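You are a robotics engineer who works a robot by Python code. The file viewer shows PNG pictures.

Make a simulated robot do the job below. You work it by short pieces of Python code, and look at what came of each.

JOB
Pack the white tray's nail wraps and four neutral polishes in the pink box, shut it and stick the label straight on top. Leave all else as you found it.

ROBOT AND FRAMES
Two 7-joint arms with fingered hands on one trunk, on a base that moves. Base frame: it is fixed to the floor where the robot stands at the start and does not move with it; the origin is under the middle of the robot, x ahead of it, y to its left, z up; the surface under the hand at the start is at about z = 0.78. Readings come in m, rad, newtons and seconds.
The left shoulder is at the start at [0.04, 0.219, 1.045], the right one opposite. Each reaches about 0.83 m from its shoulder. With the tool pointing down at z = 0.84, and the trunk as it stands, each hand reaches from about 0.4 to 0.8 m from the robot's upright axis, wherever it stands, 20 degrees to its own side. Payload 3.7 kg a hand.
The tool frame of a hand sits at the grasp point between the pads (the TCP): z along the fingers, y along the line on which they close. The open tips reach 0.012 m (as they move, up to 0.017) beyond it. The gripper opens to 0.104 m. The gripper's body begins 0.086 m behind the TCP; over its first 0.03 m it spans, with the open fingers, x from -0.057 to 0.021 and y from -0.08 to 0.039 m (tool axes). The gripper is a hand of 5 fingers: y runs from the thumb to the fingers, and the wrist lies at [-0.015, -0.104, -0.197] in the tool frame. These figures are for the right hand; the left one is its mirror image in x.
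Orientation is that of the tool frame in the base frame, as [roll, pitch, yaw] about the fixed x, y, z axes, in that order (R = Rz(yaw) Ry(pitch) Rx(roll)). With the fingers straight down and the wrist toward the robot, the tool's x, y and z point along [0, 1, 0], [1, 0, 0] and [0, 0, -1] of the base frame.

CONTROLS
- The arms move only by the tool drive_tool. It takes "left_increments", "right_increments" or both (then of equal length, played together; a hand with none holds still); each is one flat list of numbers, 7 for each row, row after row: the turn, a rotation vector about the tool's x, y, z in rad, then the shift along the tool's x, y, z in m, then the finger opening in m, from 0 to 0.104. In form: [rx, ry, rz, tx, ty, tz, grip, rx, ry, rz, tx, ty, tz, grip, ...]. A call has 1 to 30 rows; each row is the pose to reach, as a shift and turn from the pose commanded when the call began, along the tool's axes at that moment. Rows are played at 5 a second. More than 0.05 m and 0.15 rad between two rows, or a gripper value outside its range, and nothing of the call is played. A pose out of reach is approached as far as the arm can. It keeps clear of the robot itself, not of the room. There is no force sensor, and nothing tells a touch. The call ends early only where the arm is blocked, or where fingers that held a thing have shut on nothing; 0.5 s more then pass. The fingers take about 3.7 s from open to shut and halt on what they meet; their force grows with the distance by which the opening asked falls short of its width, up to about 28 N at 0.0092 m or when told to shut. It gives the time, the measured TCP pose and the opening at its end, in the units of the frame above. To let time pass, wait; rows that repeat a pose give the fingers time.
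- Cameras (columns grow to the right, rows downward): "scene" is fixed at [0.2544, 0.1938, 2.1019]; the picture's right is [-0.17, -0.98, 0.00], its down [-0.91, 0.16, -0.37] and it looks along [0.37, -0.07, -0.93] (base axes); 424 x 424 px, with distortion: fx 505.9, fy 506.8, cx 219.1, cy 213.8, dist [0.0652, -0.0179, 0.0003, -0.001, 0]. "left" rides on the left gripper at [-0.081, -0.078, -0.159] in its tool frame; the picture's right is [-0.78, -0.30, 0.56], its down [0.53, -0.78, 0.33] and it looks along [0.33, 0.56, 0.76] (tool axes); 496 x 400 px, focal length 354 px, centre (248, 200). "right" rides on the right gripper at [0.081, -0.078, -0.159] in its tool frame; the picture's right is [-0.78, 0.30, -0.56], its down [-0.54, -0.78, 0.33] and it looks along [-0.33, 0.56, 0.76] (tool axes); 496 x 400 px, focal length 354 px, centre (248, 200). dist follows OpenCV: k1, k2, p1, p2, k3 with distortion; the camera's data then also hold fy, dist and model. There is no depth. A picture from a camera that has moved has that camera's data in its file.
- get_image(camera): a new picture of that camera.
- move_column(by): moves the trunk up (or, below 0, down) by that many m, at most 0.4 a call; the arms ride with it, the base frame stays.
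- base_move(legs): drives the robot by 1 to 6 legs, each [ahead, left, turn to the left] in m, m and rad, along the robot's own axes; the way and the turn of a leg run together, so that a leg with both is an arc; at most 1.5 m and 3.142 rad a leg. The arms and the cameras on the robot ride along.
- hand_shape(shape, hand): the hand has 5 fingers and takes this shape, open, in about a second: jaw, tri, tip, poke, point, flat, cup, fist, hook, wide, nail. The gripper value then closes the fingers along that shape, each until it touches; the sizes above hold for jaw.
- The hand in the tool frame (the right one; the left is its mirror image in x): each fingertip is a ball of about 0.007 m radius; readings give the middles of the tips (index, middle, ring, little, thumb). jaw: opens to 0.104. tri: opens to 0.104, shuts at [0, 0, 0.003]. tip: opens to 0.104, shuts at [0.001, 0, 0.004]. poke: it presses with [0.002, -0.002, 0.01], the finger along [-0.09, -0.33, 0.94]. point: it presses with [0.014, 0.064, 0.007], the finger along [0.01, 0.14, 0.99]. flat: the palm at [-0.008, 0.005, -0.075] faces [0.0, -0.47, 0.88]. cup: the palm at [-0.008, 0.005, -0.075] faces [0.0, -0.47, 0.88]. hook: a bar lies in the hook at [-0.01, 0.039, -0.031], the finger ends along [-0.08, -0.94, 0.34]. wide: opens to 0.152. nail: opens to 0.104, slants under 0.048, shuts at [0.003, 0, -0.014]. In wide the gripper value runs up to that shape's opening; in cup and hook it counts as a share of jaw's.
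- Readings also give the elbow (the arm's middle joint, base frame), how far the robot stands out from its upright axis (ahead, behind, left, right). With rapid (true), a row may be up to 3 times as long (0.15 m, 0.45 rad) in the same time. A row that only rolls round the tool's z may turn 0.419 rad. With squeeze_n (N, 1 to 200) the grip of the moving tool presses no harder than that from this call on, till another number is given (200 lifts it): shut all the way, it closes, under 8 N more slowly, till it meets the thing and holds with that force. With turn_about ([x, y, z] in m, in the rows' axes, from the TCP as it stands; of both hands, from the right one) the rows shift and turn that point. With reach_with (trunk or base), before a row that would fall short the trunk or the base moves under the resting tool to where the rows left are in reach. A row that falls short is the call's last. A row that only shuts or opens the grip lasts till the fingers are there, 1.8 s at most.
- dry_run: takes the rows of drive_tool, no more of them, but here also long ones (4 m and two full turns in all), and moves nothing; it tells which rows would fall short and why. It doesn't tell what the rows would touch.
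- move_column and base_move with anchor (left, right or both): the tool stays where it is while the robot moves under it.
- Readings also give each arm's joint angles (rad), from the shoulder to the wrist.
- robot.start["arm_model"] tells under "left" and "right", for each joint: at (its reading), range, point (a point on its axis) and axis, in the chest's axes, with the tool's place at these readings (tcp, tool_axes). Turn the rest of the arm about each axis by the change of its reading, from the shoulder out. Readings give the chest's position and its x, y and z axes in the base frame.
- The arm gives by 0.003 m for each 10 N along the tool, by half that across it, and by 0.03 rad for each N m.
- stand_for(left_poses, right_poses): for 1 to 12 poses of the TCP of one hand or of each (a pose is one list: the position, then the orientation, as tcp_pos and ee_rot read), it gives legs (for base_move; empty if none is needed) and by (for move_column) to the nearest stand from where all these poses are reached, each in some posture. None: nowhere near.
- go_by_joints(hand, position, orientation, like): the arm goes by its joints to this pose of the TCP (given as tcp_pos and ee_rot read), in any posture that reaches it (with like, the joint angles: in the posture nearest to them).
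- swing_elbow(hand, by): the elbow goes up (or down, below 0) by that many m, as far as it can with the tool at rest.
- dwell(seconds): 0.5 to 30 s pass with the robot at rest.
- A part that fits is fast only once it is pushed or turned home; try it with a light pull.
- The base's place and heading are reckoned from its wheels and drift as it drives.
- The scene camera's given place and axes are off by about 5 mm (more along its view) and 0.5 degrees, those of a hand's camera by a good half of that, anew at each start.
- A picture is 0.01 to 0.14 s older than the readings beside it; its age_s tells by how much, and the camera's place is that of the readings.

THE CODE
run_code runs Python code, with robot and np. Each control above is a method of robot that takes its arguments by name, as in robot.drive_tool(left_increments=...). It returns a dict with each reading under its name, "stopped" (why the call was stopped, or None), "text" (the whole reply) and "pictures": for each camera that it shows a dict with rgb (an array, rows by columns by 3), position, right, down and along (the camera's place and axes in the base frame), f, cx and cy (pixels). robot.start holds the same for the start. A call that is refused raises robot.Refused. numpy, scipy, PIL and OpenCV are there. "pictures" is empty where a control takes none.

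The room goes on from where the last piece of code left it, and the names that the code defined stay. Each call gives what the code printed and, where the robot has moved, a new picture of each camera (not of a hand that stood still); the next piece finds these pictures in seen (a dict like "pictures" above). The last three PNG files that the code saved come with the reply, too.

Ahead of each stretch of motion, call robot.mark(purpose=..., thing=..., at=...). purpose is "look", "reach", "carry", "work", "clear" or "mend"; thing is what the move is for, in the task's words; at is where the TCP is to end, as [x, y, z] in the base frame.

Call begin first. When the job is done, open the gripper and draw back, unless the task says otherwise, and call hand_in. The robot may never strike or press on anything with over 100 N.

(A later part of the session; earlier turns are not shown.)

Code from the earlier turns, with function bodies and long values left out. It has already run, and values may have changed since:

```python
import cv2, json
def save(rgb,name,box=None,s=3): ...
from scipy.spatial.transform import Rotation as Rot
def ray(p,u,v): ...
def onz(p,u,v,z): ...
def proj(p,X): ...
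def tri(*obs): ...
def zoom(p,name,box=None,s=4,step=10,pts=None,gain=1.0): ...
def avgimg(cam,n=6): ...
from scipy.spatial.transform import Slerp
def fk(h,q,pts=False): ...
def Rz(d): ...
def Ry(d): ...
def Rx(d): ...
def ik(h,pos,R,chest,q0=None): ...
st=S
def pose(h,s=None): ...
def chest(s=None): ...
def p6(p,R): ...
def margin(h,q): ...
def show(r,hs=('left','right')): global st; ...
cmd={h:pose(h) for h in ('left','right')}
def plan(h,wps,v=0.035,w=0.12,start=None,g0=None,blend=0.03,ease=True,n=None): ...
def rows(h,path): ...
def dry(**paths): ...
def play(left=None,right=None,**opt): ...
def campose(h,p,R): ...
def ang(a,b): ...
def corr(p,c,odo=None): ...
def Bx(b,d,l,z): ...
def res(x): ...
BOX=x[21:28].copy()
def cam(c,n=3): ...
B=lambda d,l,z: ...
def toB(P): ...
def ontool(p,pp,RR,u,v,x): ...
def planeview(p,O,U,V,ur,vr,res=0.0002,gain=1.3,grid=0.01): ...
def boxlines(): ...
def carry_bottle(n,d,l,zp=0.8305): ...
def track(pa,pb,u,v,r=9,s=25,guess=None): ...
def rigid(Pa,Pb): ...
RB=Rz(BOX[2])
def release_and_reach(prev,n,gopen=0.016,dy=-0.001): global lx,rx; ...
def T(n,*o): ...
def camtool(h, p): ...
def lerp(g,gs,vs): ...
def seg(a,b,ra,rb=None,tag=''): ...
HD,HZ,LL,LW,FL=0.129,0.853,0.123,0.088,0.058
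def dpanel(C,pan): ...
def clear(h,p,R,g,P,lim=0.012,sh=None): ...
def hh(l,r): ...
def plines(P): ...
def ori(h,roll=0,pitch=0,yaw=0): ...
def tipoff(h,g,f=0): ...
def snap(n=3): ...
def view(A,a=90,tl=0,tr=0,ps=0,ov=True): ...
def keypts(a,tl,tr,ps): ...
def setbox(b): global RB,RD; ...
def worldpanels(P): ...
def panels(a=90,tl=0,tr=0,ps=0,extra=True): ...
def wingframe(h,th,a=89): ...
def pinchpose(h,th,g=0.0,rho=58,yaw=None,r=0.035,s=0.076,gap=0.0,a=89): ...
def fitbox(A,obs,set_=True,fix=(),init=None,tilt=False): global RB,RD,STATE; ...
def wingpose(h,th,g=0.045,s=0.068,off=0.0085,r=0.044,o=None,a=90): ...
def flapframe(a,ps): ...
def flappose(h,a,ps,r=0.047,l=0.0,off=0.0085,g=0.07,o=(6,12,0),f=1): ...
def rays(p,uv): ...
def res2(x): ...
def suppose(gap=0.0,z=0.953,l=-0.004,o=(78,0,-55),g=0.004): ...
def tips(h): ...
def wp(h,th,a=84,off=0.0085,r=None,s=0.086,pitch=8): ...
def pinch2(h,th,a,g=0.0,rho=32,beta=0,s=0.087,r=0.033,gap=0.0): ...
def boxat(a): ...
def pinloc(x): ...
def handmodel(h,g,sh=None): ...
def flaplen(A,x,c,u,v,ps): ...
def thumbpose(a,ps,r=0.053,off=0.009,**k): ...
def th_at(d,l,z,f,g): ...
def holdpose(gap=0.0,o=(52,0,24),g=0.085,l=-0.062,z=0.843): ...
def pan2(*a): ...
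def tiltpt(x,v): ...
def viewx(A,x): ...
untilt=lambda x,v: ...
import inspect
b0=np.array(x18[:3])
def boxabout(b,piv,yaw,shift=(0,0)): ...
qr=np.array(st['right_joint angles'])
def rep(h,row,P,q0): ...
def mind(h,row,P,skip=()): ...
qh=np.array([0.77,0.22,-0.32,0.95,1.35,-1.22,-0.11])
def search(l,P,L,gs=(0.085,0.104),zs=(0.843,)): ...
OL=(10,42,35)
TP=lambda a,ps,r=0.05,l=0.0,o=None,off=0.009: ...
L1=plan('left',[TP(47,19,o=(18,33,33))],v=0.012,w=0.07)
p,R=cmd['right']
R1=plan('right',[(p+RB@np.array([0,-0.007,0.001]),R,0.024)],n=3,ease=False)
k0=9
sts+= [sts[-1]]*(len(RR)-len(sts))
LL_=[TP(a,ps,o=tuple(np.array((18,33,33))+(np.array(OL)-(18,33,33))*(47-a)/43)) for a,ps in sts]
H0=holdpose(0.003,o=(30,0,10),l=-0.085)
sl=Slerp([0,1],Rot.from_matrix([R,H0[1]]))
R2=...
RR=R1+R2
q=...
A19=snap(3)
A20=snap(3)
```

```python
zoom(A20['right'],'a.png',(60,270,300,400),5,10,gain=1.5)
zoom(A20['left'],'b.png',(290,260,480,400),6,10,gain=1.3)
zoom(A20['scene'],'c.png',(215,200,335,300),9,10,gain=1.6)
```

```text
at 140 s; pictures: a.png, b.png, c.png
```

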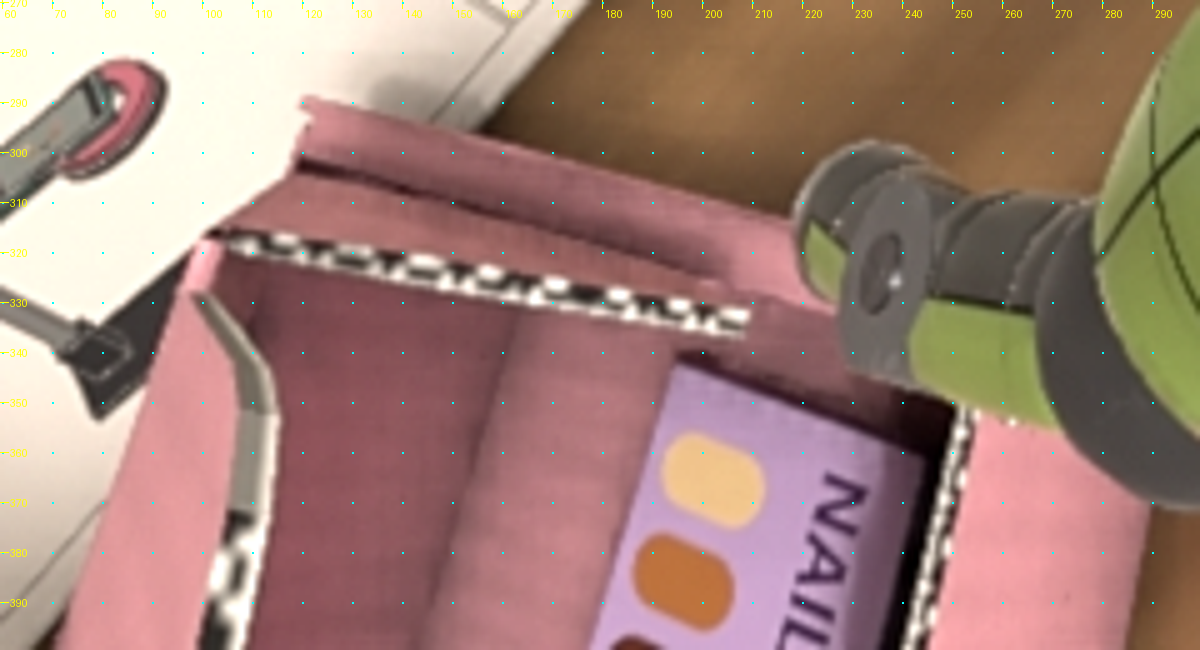

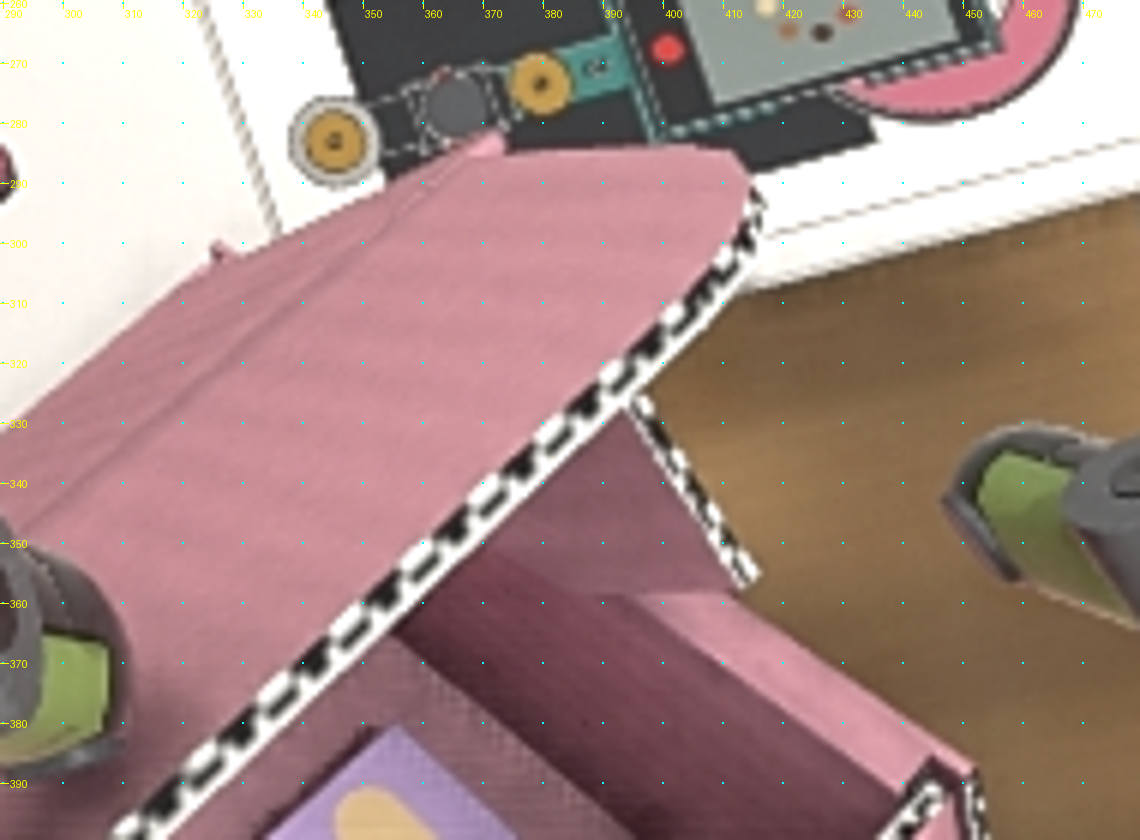

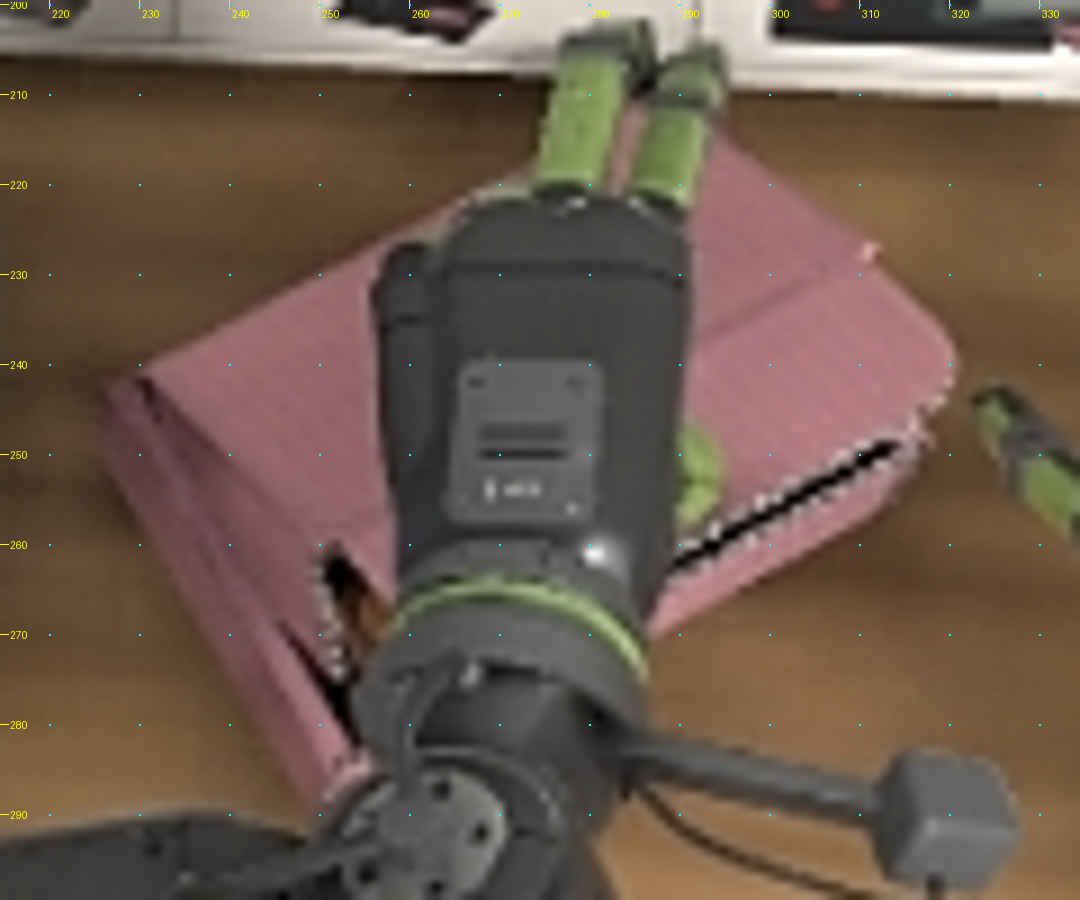

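```python
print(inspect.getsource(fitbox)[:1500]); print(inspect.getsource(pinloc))
obs=[('l','lidR',371,283),('l','BtR',325,301),('l','ftopL-ftopR',355,362),('l','ftopL-ftopR',315,398),('l','FtR',451,389),('l','wtopR',414,356),
('r','lidR',101,316.5),('r','BtR',121,290),('r','BtR-FtR',215,312.5),('r','ftopL-ftopR',108,380),('r','ftopL-ftopR',105,398),('r','FiL-FiR',250,352),('r','FiL-FiR',238.5,398),('r','wtopR',209,334),
('s','BtL',226.5,242.5),('s','lidR',311,227.5),('s','FtR',317,249),('s','FbL-FbR',290,268.7),('s','FbL-FbR',310,257.5),('s','FbL-BbL',236,269.5),('s','FbL-BbL',247,287)]
x20=fitbox(A20,obs,set_=True,init=[47,90,90,19]); pinloc(x20)
viewx(A20,x20)
```

```text
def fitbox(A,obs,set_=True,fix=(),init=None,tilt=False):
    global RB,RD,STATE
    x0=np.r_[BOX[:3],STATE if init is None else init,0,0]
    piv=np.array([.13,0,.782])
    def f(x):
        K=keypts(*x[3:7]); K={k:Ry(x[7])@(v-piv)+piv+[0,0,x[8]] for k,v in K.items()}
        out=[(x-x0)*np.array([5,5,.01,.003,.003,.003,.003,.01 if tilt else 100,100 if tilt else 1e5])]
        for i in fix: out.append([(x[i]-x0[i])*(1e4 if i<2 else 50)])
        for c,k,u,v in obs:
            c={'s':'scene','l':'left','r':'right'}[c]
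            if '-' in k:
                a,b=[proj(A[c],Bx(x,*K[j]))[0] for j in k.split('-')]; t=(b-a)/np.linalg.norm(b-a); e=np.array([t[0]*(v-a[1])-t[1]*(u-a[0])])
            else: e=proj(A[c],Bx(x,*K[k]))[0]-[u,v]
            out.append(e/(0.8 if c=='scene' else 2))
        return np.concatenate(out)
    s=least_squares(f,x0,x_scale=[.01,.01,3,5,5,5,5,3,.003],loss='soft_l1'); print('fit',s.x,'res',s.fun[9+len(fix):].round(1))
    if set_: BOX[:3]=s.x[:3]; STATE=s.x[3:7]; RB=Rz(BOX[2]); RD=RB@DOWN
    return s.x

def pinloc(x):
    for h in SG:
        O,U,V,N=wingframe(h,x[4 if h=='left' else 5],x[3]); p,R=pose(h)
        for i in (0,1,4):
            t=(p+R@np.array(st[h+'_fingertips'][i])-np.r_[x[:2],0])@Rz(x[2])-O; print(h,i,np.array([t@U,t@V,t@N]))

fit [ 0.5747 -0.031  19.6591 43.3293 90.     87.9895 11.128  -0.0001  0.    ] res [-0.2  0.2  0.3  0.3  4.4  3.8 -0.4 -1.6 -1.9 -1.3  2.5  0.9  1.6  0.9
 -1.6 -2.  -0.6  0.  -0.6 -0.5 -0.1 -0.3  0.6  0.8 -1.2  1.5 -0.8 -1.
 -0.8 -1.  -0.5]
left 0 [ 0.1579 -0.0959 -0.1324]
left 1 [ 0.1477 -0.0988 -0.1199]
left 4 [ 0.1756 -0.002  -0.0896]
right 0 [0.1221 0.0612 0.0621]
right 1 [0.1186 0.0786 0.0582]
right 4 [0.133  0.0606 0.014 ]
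at 140 s; pictures: a.png, b.png, c.png
```

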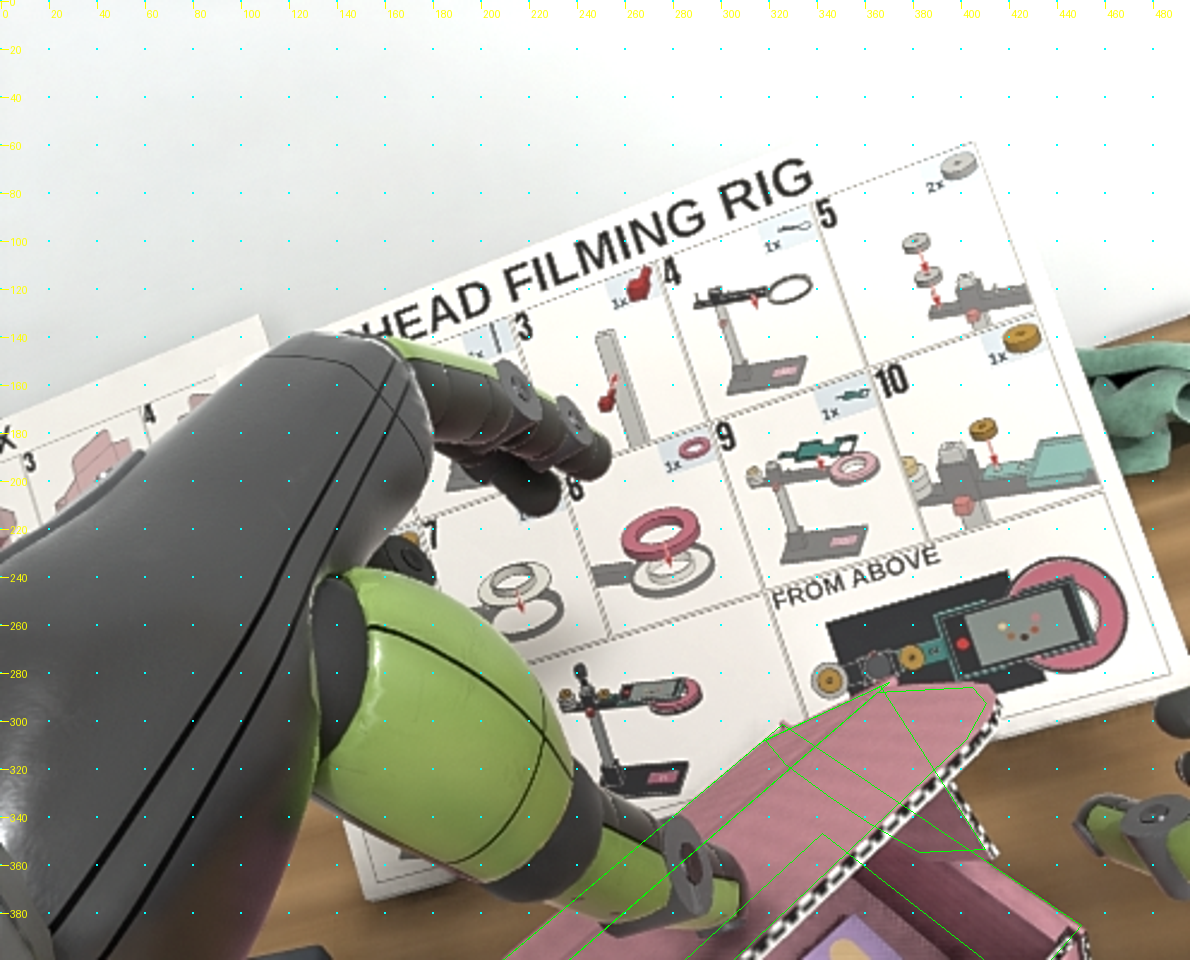

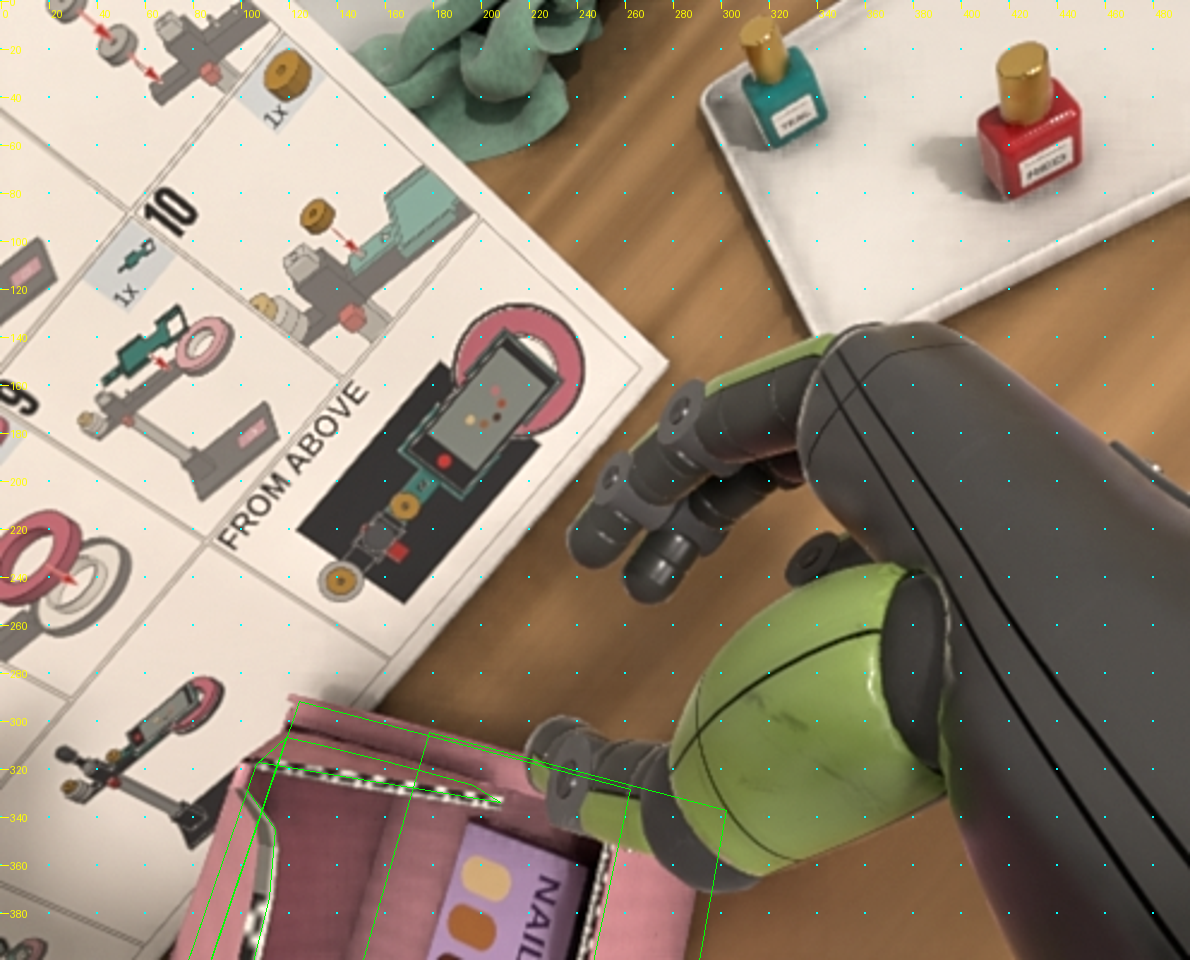

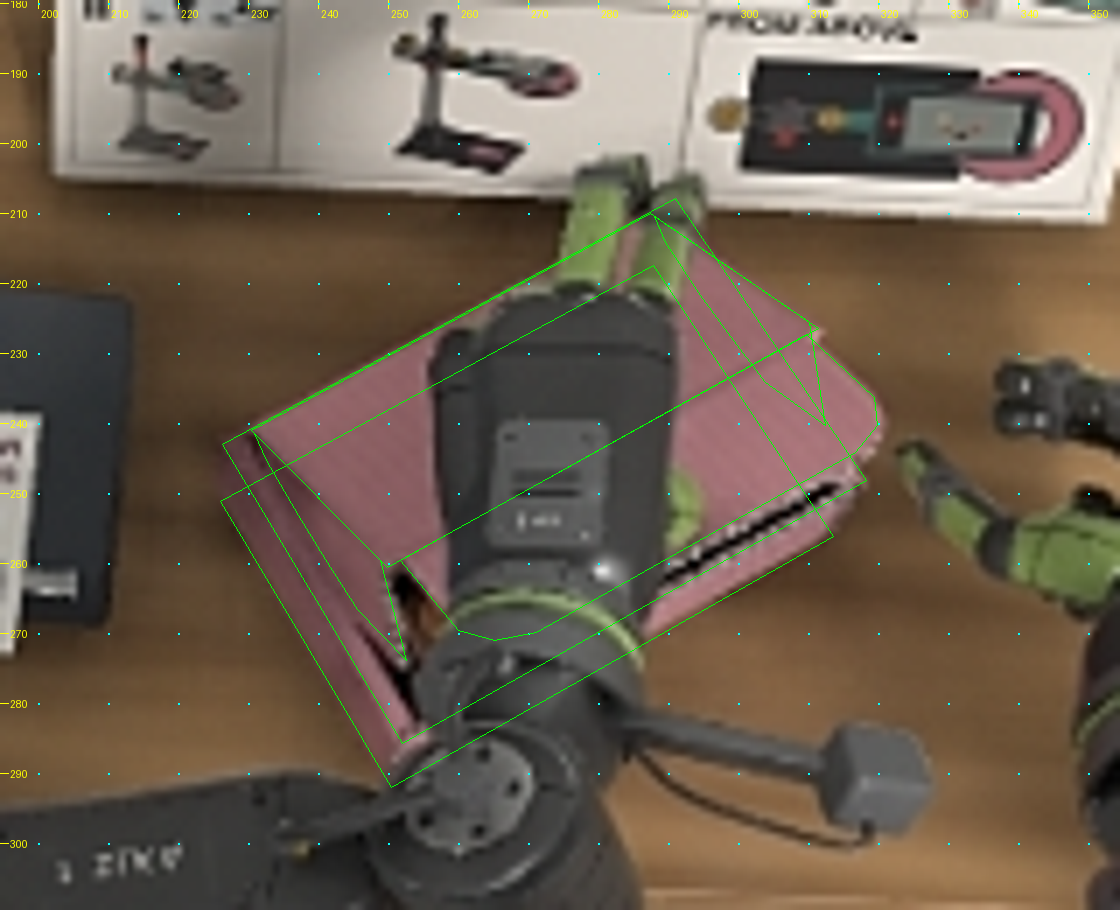

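```python
setbox([0.5745,-0.031,19.0]); b0=np.array(BOX[:3])
def thumbloc(a,ps):
    O,U,N=flapframe(a,ps); t=tips('left')[4]-O; return np.array([t@U,t[1],t@N])
print(thumbloc(44,12.5))
OL=(10,42,37)
us=np.cumsum([.5,1,1,1,1,1,1,1,1,1,.8,.4]); us/=us[-1]
sts=[(44+(4-44)*u,13+(31-13)*u) for u in us]
LL_=[TP(a,ps,r=0.052-0.002*u,o=tuple(np.array((18,33,35))+(np.array(OL)-(18,33,35))*u)) for (a,ps),u in zip(sts,us)]
H0=holdpose(0.003,o=(30,0,9),l=-0.085)
R3=plan('right',[(H0[0]+RB@np.array([-0.012,-0.04,0.04]),H0[1],0.085)],v=0.025,w=0.13)
q=np.array(st['right_joint angles'])
for i in range(max(len(R3),len(LL_))):
    row=R3[min(i,len(R3)-1)]; j=min(i,len(sts)-1); a,ps=sts[j]
    q,e=ik('right',row[0],row[1],chest(),q)
    print(i,round(a),toB(row[0]).round(3),round(row[2],3),q.round(2),round(e,4),clear('right',*row,pan2(a,90,90,ps),0.02),hh(LL_[j],row))
print(LL_[0][0]-cmd['left'][0])
dry(left=LL_);dry(right=R3)
```

```text
[ 0.0511 -0.0016  0.0115]
0 42 [-0.005 -0.13   0.893] 0.037 [ 0.53  0.62 -0.8   2.05  0.08 -1.23  2.36] 0.0  (97, 'cam', 'cam')
1 38 [ 0.001 -0.131  0.893] 0.04 [ 0.57  0.67 -0.82  2.01  0.17 -1.11  2.26] 0.0  (98, 'tht', 'tht')
2 35 [ 0.008 -0.132  0.892] 0.044 [ 0.61  0.71 -0.85  1.97  0.27 -0.99  2.14] 0.0  (95, 'tht', 'tht')
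3 31 [ 0.014 -0.133  0.891] 0.048 [ 0.67  0.75 -0.9   1.91  0.39 -0.88  2.  ] 0.0 wr/tht:19 flap/thm:20 flap/tht:20 (95, 'tht', 'tht')
4 27 [ 0.021 -0.134  0.89 ] 0.051 [ 0.75  0.77 -0.95  1.84  0.53 -0.77  1.84] 0.0 wr/tht:16.9 flap/tht:18.2 flap/thm:18.3 (97, 'tht', 'tht')
5 23 [ 0.027 -0.135  0.889] 0.055 [ 0.83  0.79 -1.03  1.77  0.7  -0.68  1.64] 0.0 wr/tht:15.5 lid/tht:16 flap/tht:17.5 (96, 'f0t', 'tht')
6 20 [ 0.034 -0.136  0.888] 0.059 [ 0.92  0.79 -1.1   1.68  0.91 -0.61  1.39] 0.0 lid/tht:14.1 wr/tht:15.4 flap/tht:17.8 (89, 'f0t', 'tht')
7 16 [ 0.04  -0.137  0.887] 0.062 [ 0.98  0.77 -1.14  1.59  1.14 -0.59  1.09] 0.0 lid/tht:15.6 wr/tht:16.8 (84, 'f0t', 'tht')
8 12 [ 0.047 -0.138  0.886] 0.066 [ 1.01  0.72 -1.13  1.49  1.36 -0.63  0.78] 0.0  (79, 'f0t', 'tht')
9 8 [ 0.053 -0.138  0.885] 0.07 [ 1.03  0.67 -1.1   1.38  1.51 -0.71  0.5 ] 0.0  (77, 'f0t', 'tht')
10 5 [ 0.06  -0.139  0.884] 0.073 [ 1.06  0.6  -1.07  1.25  1.62 -0.81  0.27] 0.0  (77, 'f0t', 'tht')
11 4 [ 0.066 -0.14   0.883] 0.077 [ 1.1   0.53 -1.05  1.12  1.68 -0.92  0.07] 0.0  (81, 'f0t', 'tht')
12 4 [ 0.073 -0.141  0.883] 0.08 [ 1.15  0.45 -1.04  0.96  1.73 -1.03 -0.12] 0.0  (88, 'f0t', 'tht')
13 4 [ 0.078 -0.142  0.882] 0.084 [ 1.2   0.37 -1.04  0.81  1.75 -1.12 -0.28] 0.0  (94, 'f0t', 'tht')
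14 4 [ 0.081 -0.142  0.881] 0.085 [ 1.23  0.33 -1.04  0.73  1.76 -1.16 -0.36] 0.0  (96, 'f0t', 'tht')
[-0.0072 -0.0024 -0.006 ]
every row is in reach
left fingertips at the last pose, as now bent (base frame): [[0.61, -0.065, 0.916], [0.615, -0.05, 0.913], [0.542, -0.007, 0.915], [0.539, 0.007, 0.916], [0.534, -0.045, 0.846]]
every row is in reach
right fingertips at the last pose, as now bent (base frame): [[0.714, -0.119, 0.884], [0.721, -0.133, 0.875], [0.714, -0.185, 0.918], [0.719, -0.197, 0.919], [0.675, -0.149, 0.88]]
at 140 s; pictures: scene
```

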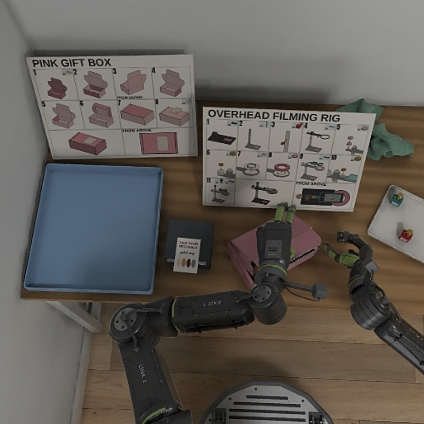

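```python
robot.mark(purpose='work',thing='lid of the pink box',at=LL_[-1][0].tolist())
play(left=LL_,right=R3)
A21=snap(3); viewx(A21,np.r_[b0,4,90,90,31,0,0])
```

```text
t 143.8 stopped: None
  left [0.5716, -0.0504, 0.8841] [2.415, 0.176, 1.257] gap 0.0925 q [0.806, 0.4, -1.471, 2.039, -0.513, -1.447, 1.611]
  right [0.697, -0.1381, 0.882] [-3.139, -0.524, 2.064] gap 0.084 q [1.257, 0.342, -1.14, 0.738, 1.843, -1.131, -0.36]
   err left [-0.0011 -0.      0.0004] [ 0.   0.4 -0. ]
   err right [-0.0001  0.001   0.0006] [-0.   0.1  0.3]
at 144 s; pictures: scene, right, left, a.png, b.png, c.png
```

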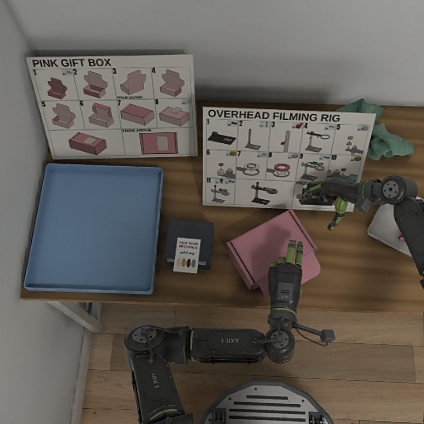

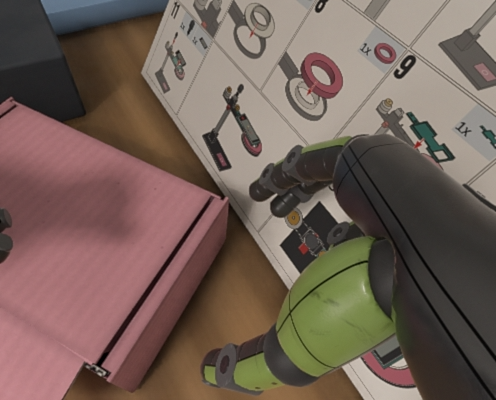

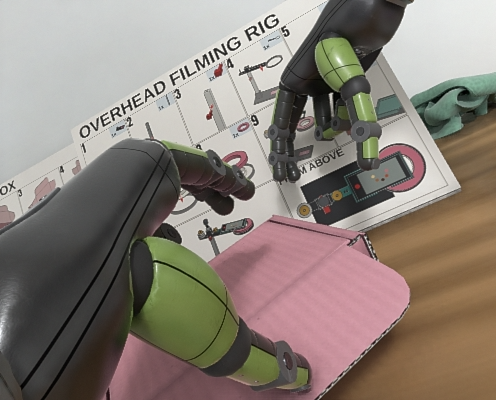

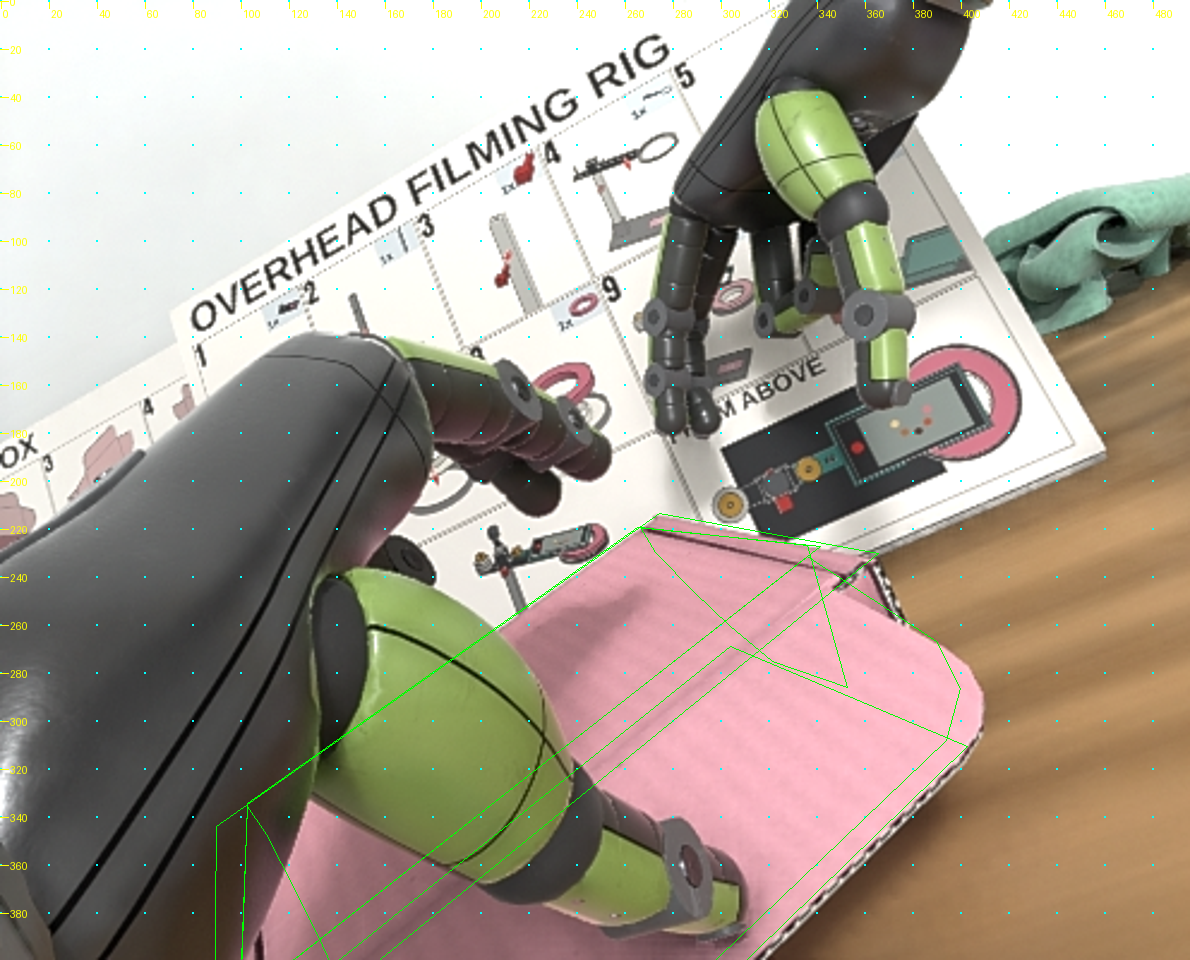

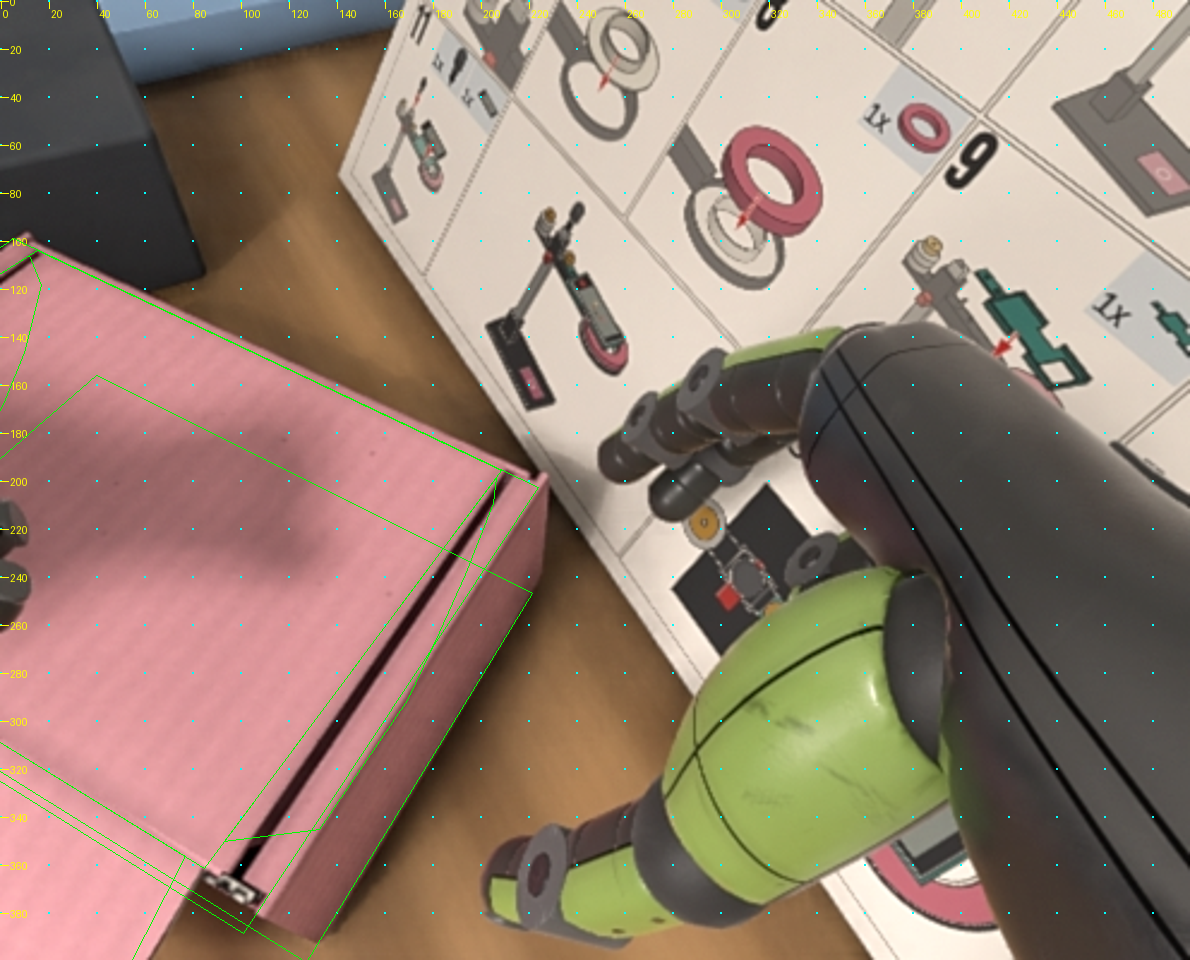

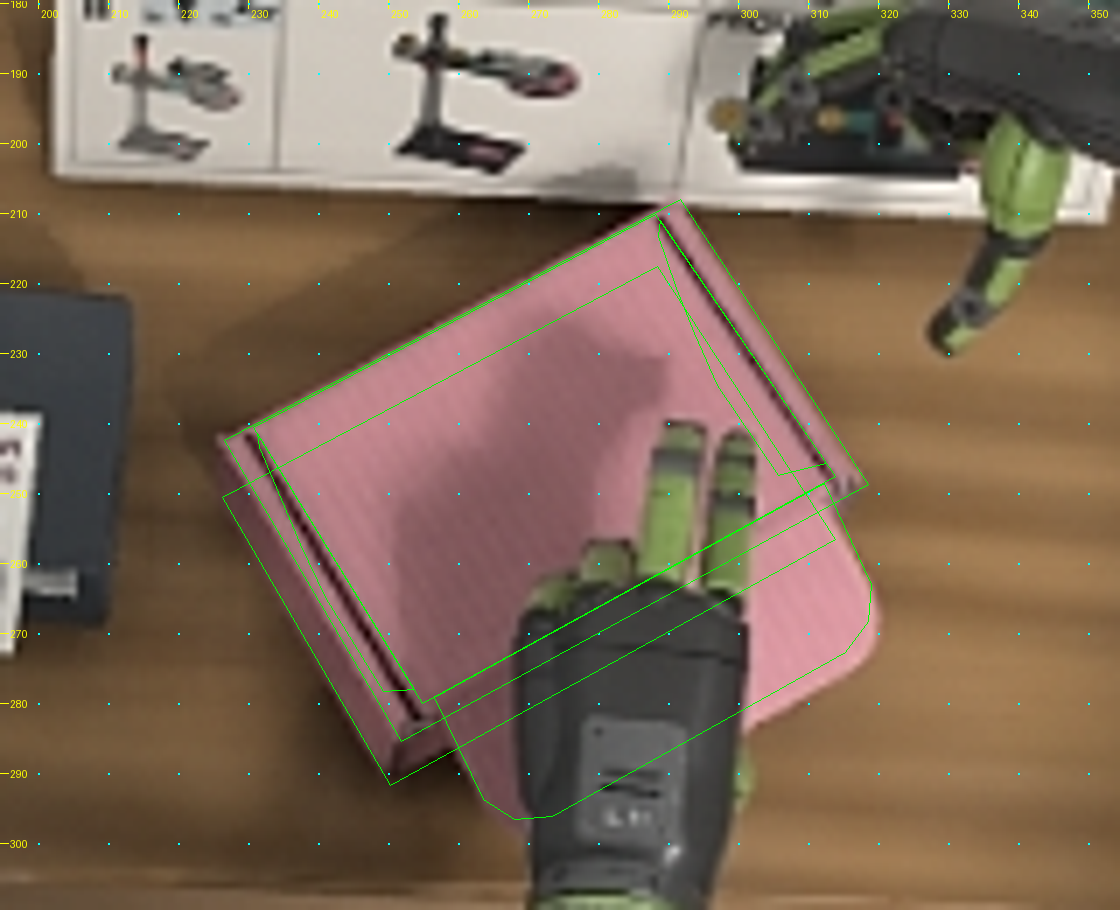

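```python
zoom(A21['right'],'a.png',(50,330,150,400),12,10,gain=1.3)
zoom(A21['left'],'b.png',(320,215,420,295),12,10,gain=1.0)
zoom(A21['scene'],'c.png',(20,50,200,165),7,0,gain=1.5)
print(st['left_fingertips'],tips('left'))
```

```text
[[-0.0088, 0.0515, 0.0034], [0.0076, 0.052, 0.0034], [0.0256, -0.0068, -0.0546], [0.0373, -0.0091, -0.0619], [-0.001, -0.0537, 0.0036]] [[ 0.0216 -0.0444  0.9168]
 [ 0.0317 -0.0317  0.9143]
 [-0.0231  0.0327  0.9153]
 [-0.021   0.0464  0.9172]
 [-0.0438 -0.0008  0.8465]]
at 144 s; pictures: a.png, b.png, c.png
```

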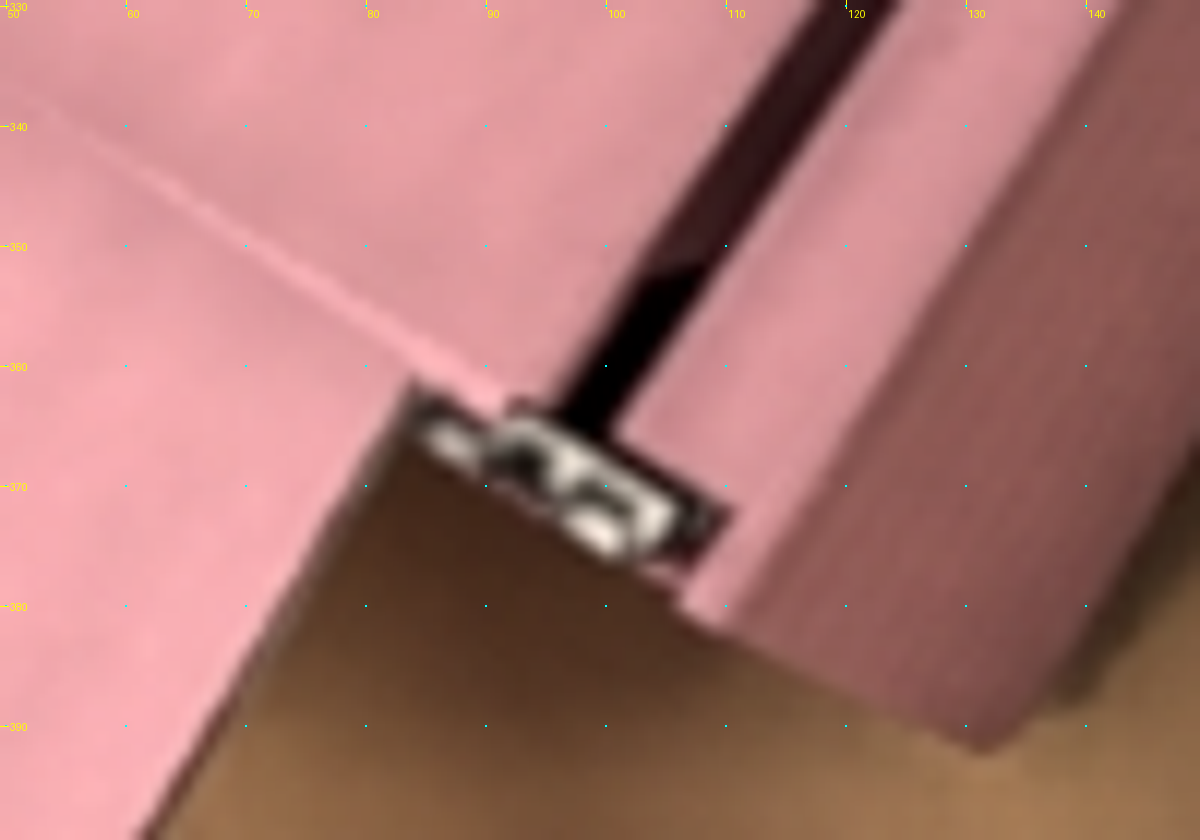

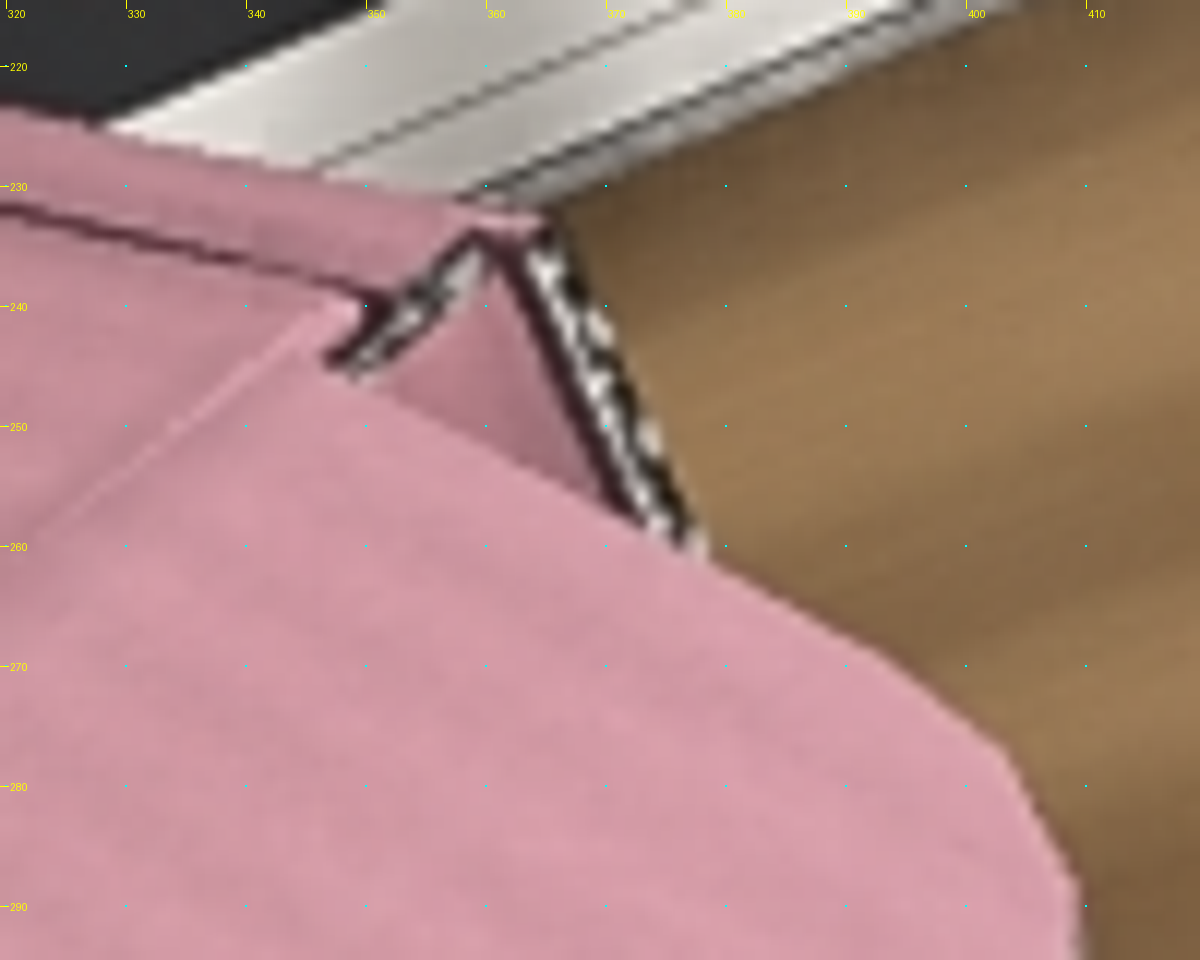

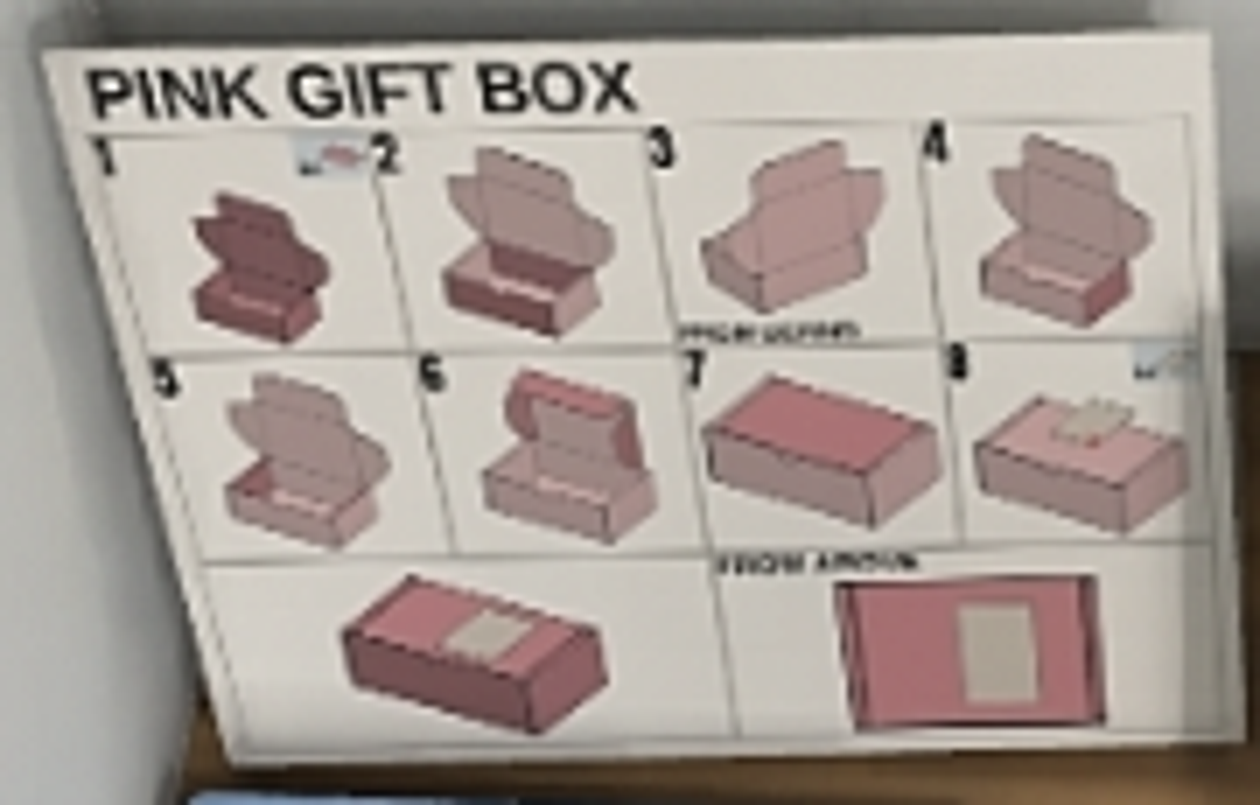

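```python
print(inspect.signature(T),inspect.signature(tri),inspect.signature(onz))
def tb(A,l,r):
    X=tri([(A['left'],*l),(A['right'],*r)]) if False else None
def ray(p,u,v):
    a=onz(p,u,v,0.0); d=np.array(a)-np.array(p['position']); return np.array(p['position']),d/np.linalg.norm(d)
def tri2(*obs):
    M=np.zeros((3,3)); b=np.zeros(3); rs=[ray(*o) for o in obs]
    for o,d in rs: Q=np.eye(3)-np.outer(d,d); M+=Q; b+=Q@o
    X=np.linalg.solve(M,b); return X,[round(float(np.linalg.norm(np.cross(X-o,d))),4) for o,d in rs]
obs=[('l','lidR',349,239.5),('l','BtR',273,214),('l','ftopL-ftopR',400,312),('l','ftopL-ftopR',317,398),('l','FtR',365.5,232),
('r','lidR',96,363),('r','BtR',228,199),('r','FtR',111,381.5),('r','BtL',11,97),('r','FbR',132,392),
('s','BtL',226,242),('s','BtR',291.5,208.5),('s','FtR',318,249),('s','FbL',251,290)]
x21=fitbox(A21,obs,set_=True,init=[1,90,90,22])
for n,l,r in [('FtR',(365.5,232),(111,381.5)),('BtR',(273,214),(228,199)),('lidR',(349,239.5),(96,363)),('froot',(346.5,244),(83.5,361)),('wall in',(359,233.7),(110.5,372))]:
    X,e=tri2((A21['left'],*l),(A21['right'],*r)); print(n,toB(X),e)
print(thumbloc(x21[3],x21[6]))
viewx(A21,x21)
```

```text
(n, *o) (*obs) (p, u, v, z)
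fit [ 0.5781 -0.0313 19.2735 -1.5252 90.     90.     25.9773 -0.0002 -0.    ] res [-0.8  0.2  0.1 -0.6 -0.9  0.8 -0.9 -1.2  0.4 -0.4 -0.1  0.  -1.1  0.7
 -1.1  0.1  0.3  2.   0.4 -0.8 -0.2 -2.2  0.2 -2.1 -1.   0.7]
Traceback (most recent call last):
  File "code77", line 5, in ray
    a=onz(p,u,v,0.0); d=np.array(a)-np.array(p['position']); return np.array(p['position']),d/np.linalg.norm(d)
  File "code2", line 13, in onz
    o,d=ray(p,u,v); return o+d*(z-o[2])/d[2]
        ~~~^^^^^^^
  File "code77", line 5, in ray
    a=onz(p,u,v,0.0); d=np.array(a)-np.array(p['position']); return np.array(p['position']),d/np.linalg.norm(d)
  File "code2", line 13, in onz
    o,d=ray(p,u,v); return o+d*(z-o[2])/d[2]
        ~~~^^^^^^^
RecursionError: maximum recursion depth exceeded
at 144 s; pictures: none, as the robot has not moved
```

```python
def ray(p,u,v):
    f=p['f']; fy=p.get('fy',f)
    if 'dist' in p:
        K=np.array([[f,0,p['cx']],[0,fy,p['cy']],[0,0,1]])
        x,y=cv2.undistortPoints(np.array([[[u,v]]],float),K,np.array(p['dist']))[0,0]
    else:
        x=(u-p['cx'])/f; y=(v-p['cy'])/f
    d=x*np.array(p['right'])+y*np.array(p['down'])+np.array(p['along'])
    return np.array(p['position']),d/np.linalg.norm(d)
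for n,l,r in [('FtR',(365.5,232),(111,381.5)),('BtR',(273,214),(228,199)),('lidR',(349,239.5),(96,363)),('froot',(346.5,244),(83.5,361)),('wall in',(359,233.7),(110.5,372))]:
    X,e=tri((A21['left'],*l),(A21['right'],*r)); print(n,toB(X),e)
print(thumbloc(x21[3],x21[6]), HD,HZ,LL)
viewx(A21,x21)
```

```text
FtR [ 0.0007 -0.1003  0.8486] [0.0005, 0.0005]
BtR [ 0.1311 -0.0996  0.8506] [0.0001, 0.0001]
lidR [ 0.0043 -0.0883  0.8499] [0.0004, 0.0004]
froot [ 0.0018 -0.0827  0.8505] [0.0011, 0.0011]
wall in [ 0.0042 -0.0973  0.8486] [0.0005, 0.0005]
[0.0487 0.0009 0.0217] 0.129 0.853 0.123
at 144 s; pictures: a.png, b.png, c.png
```

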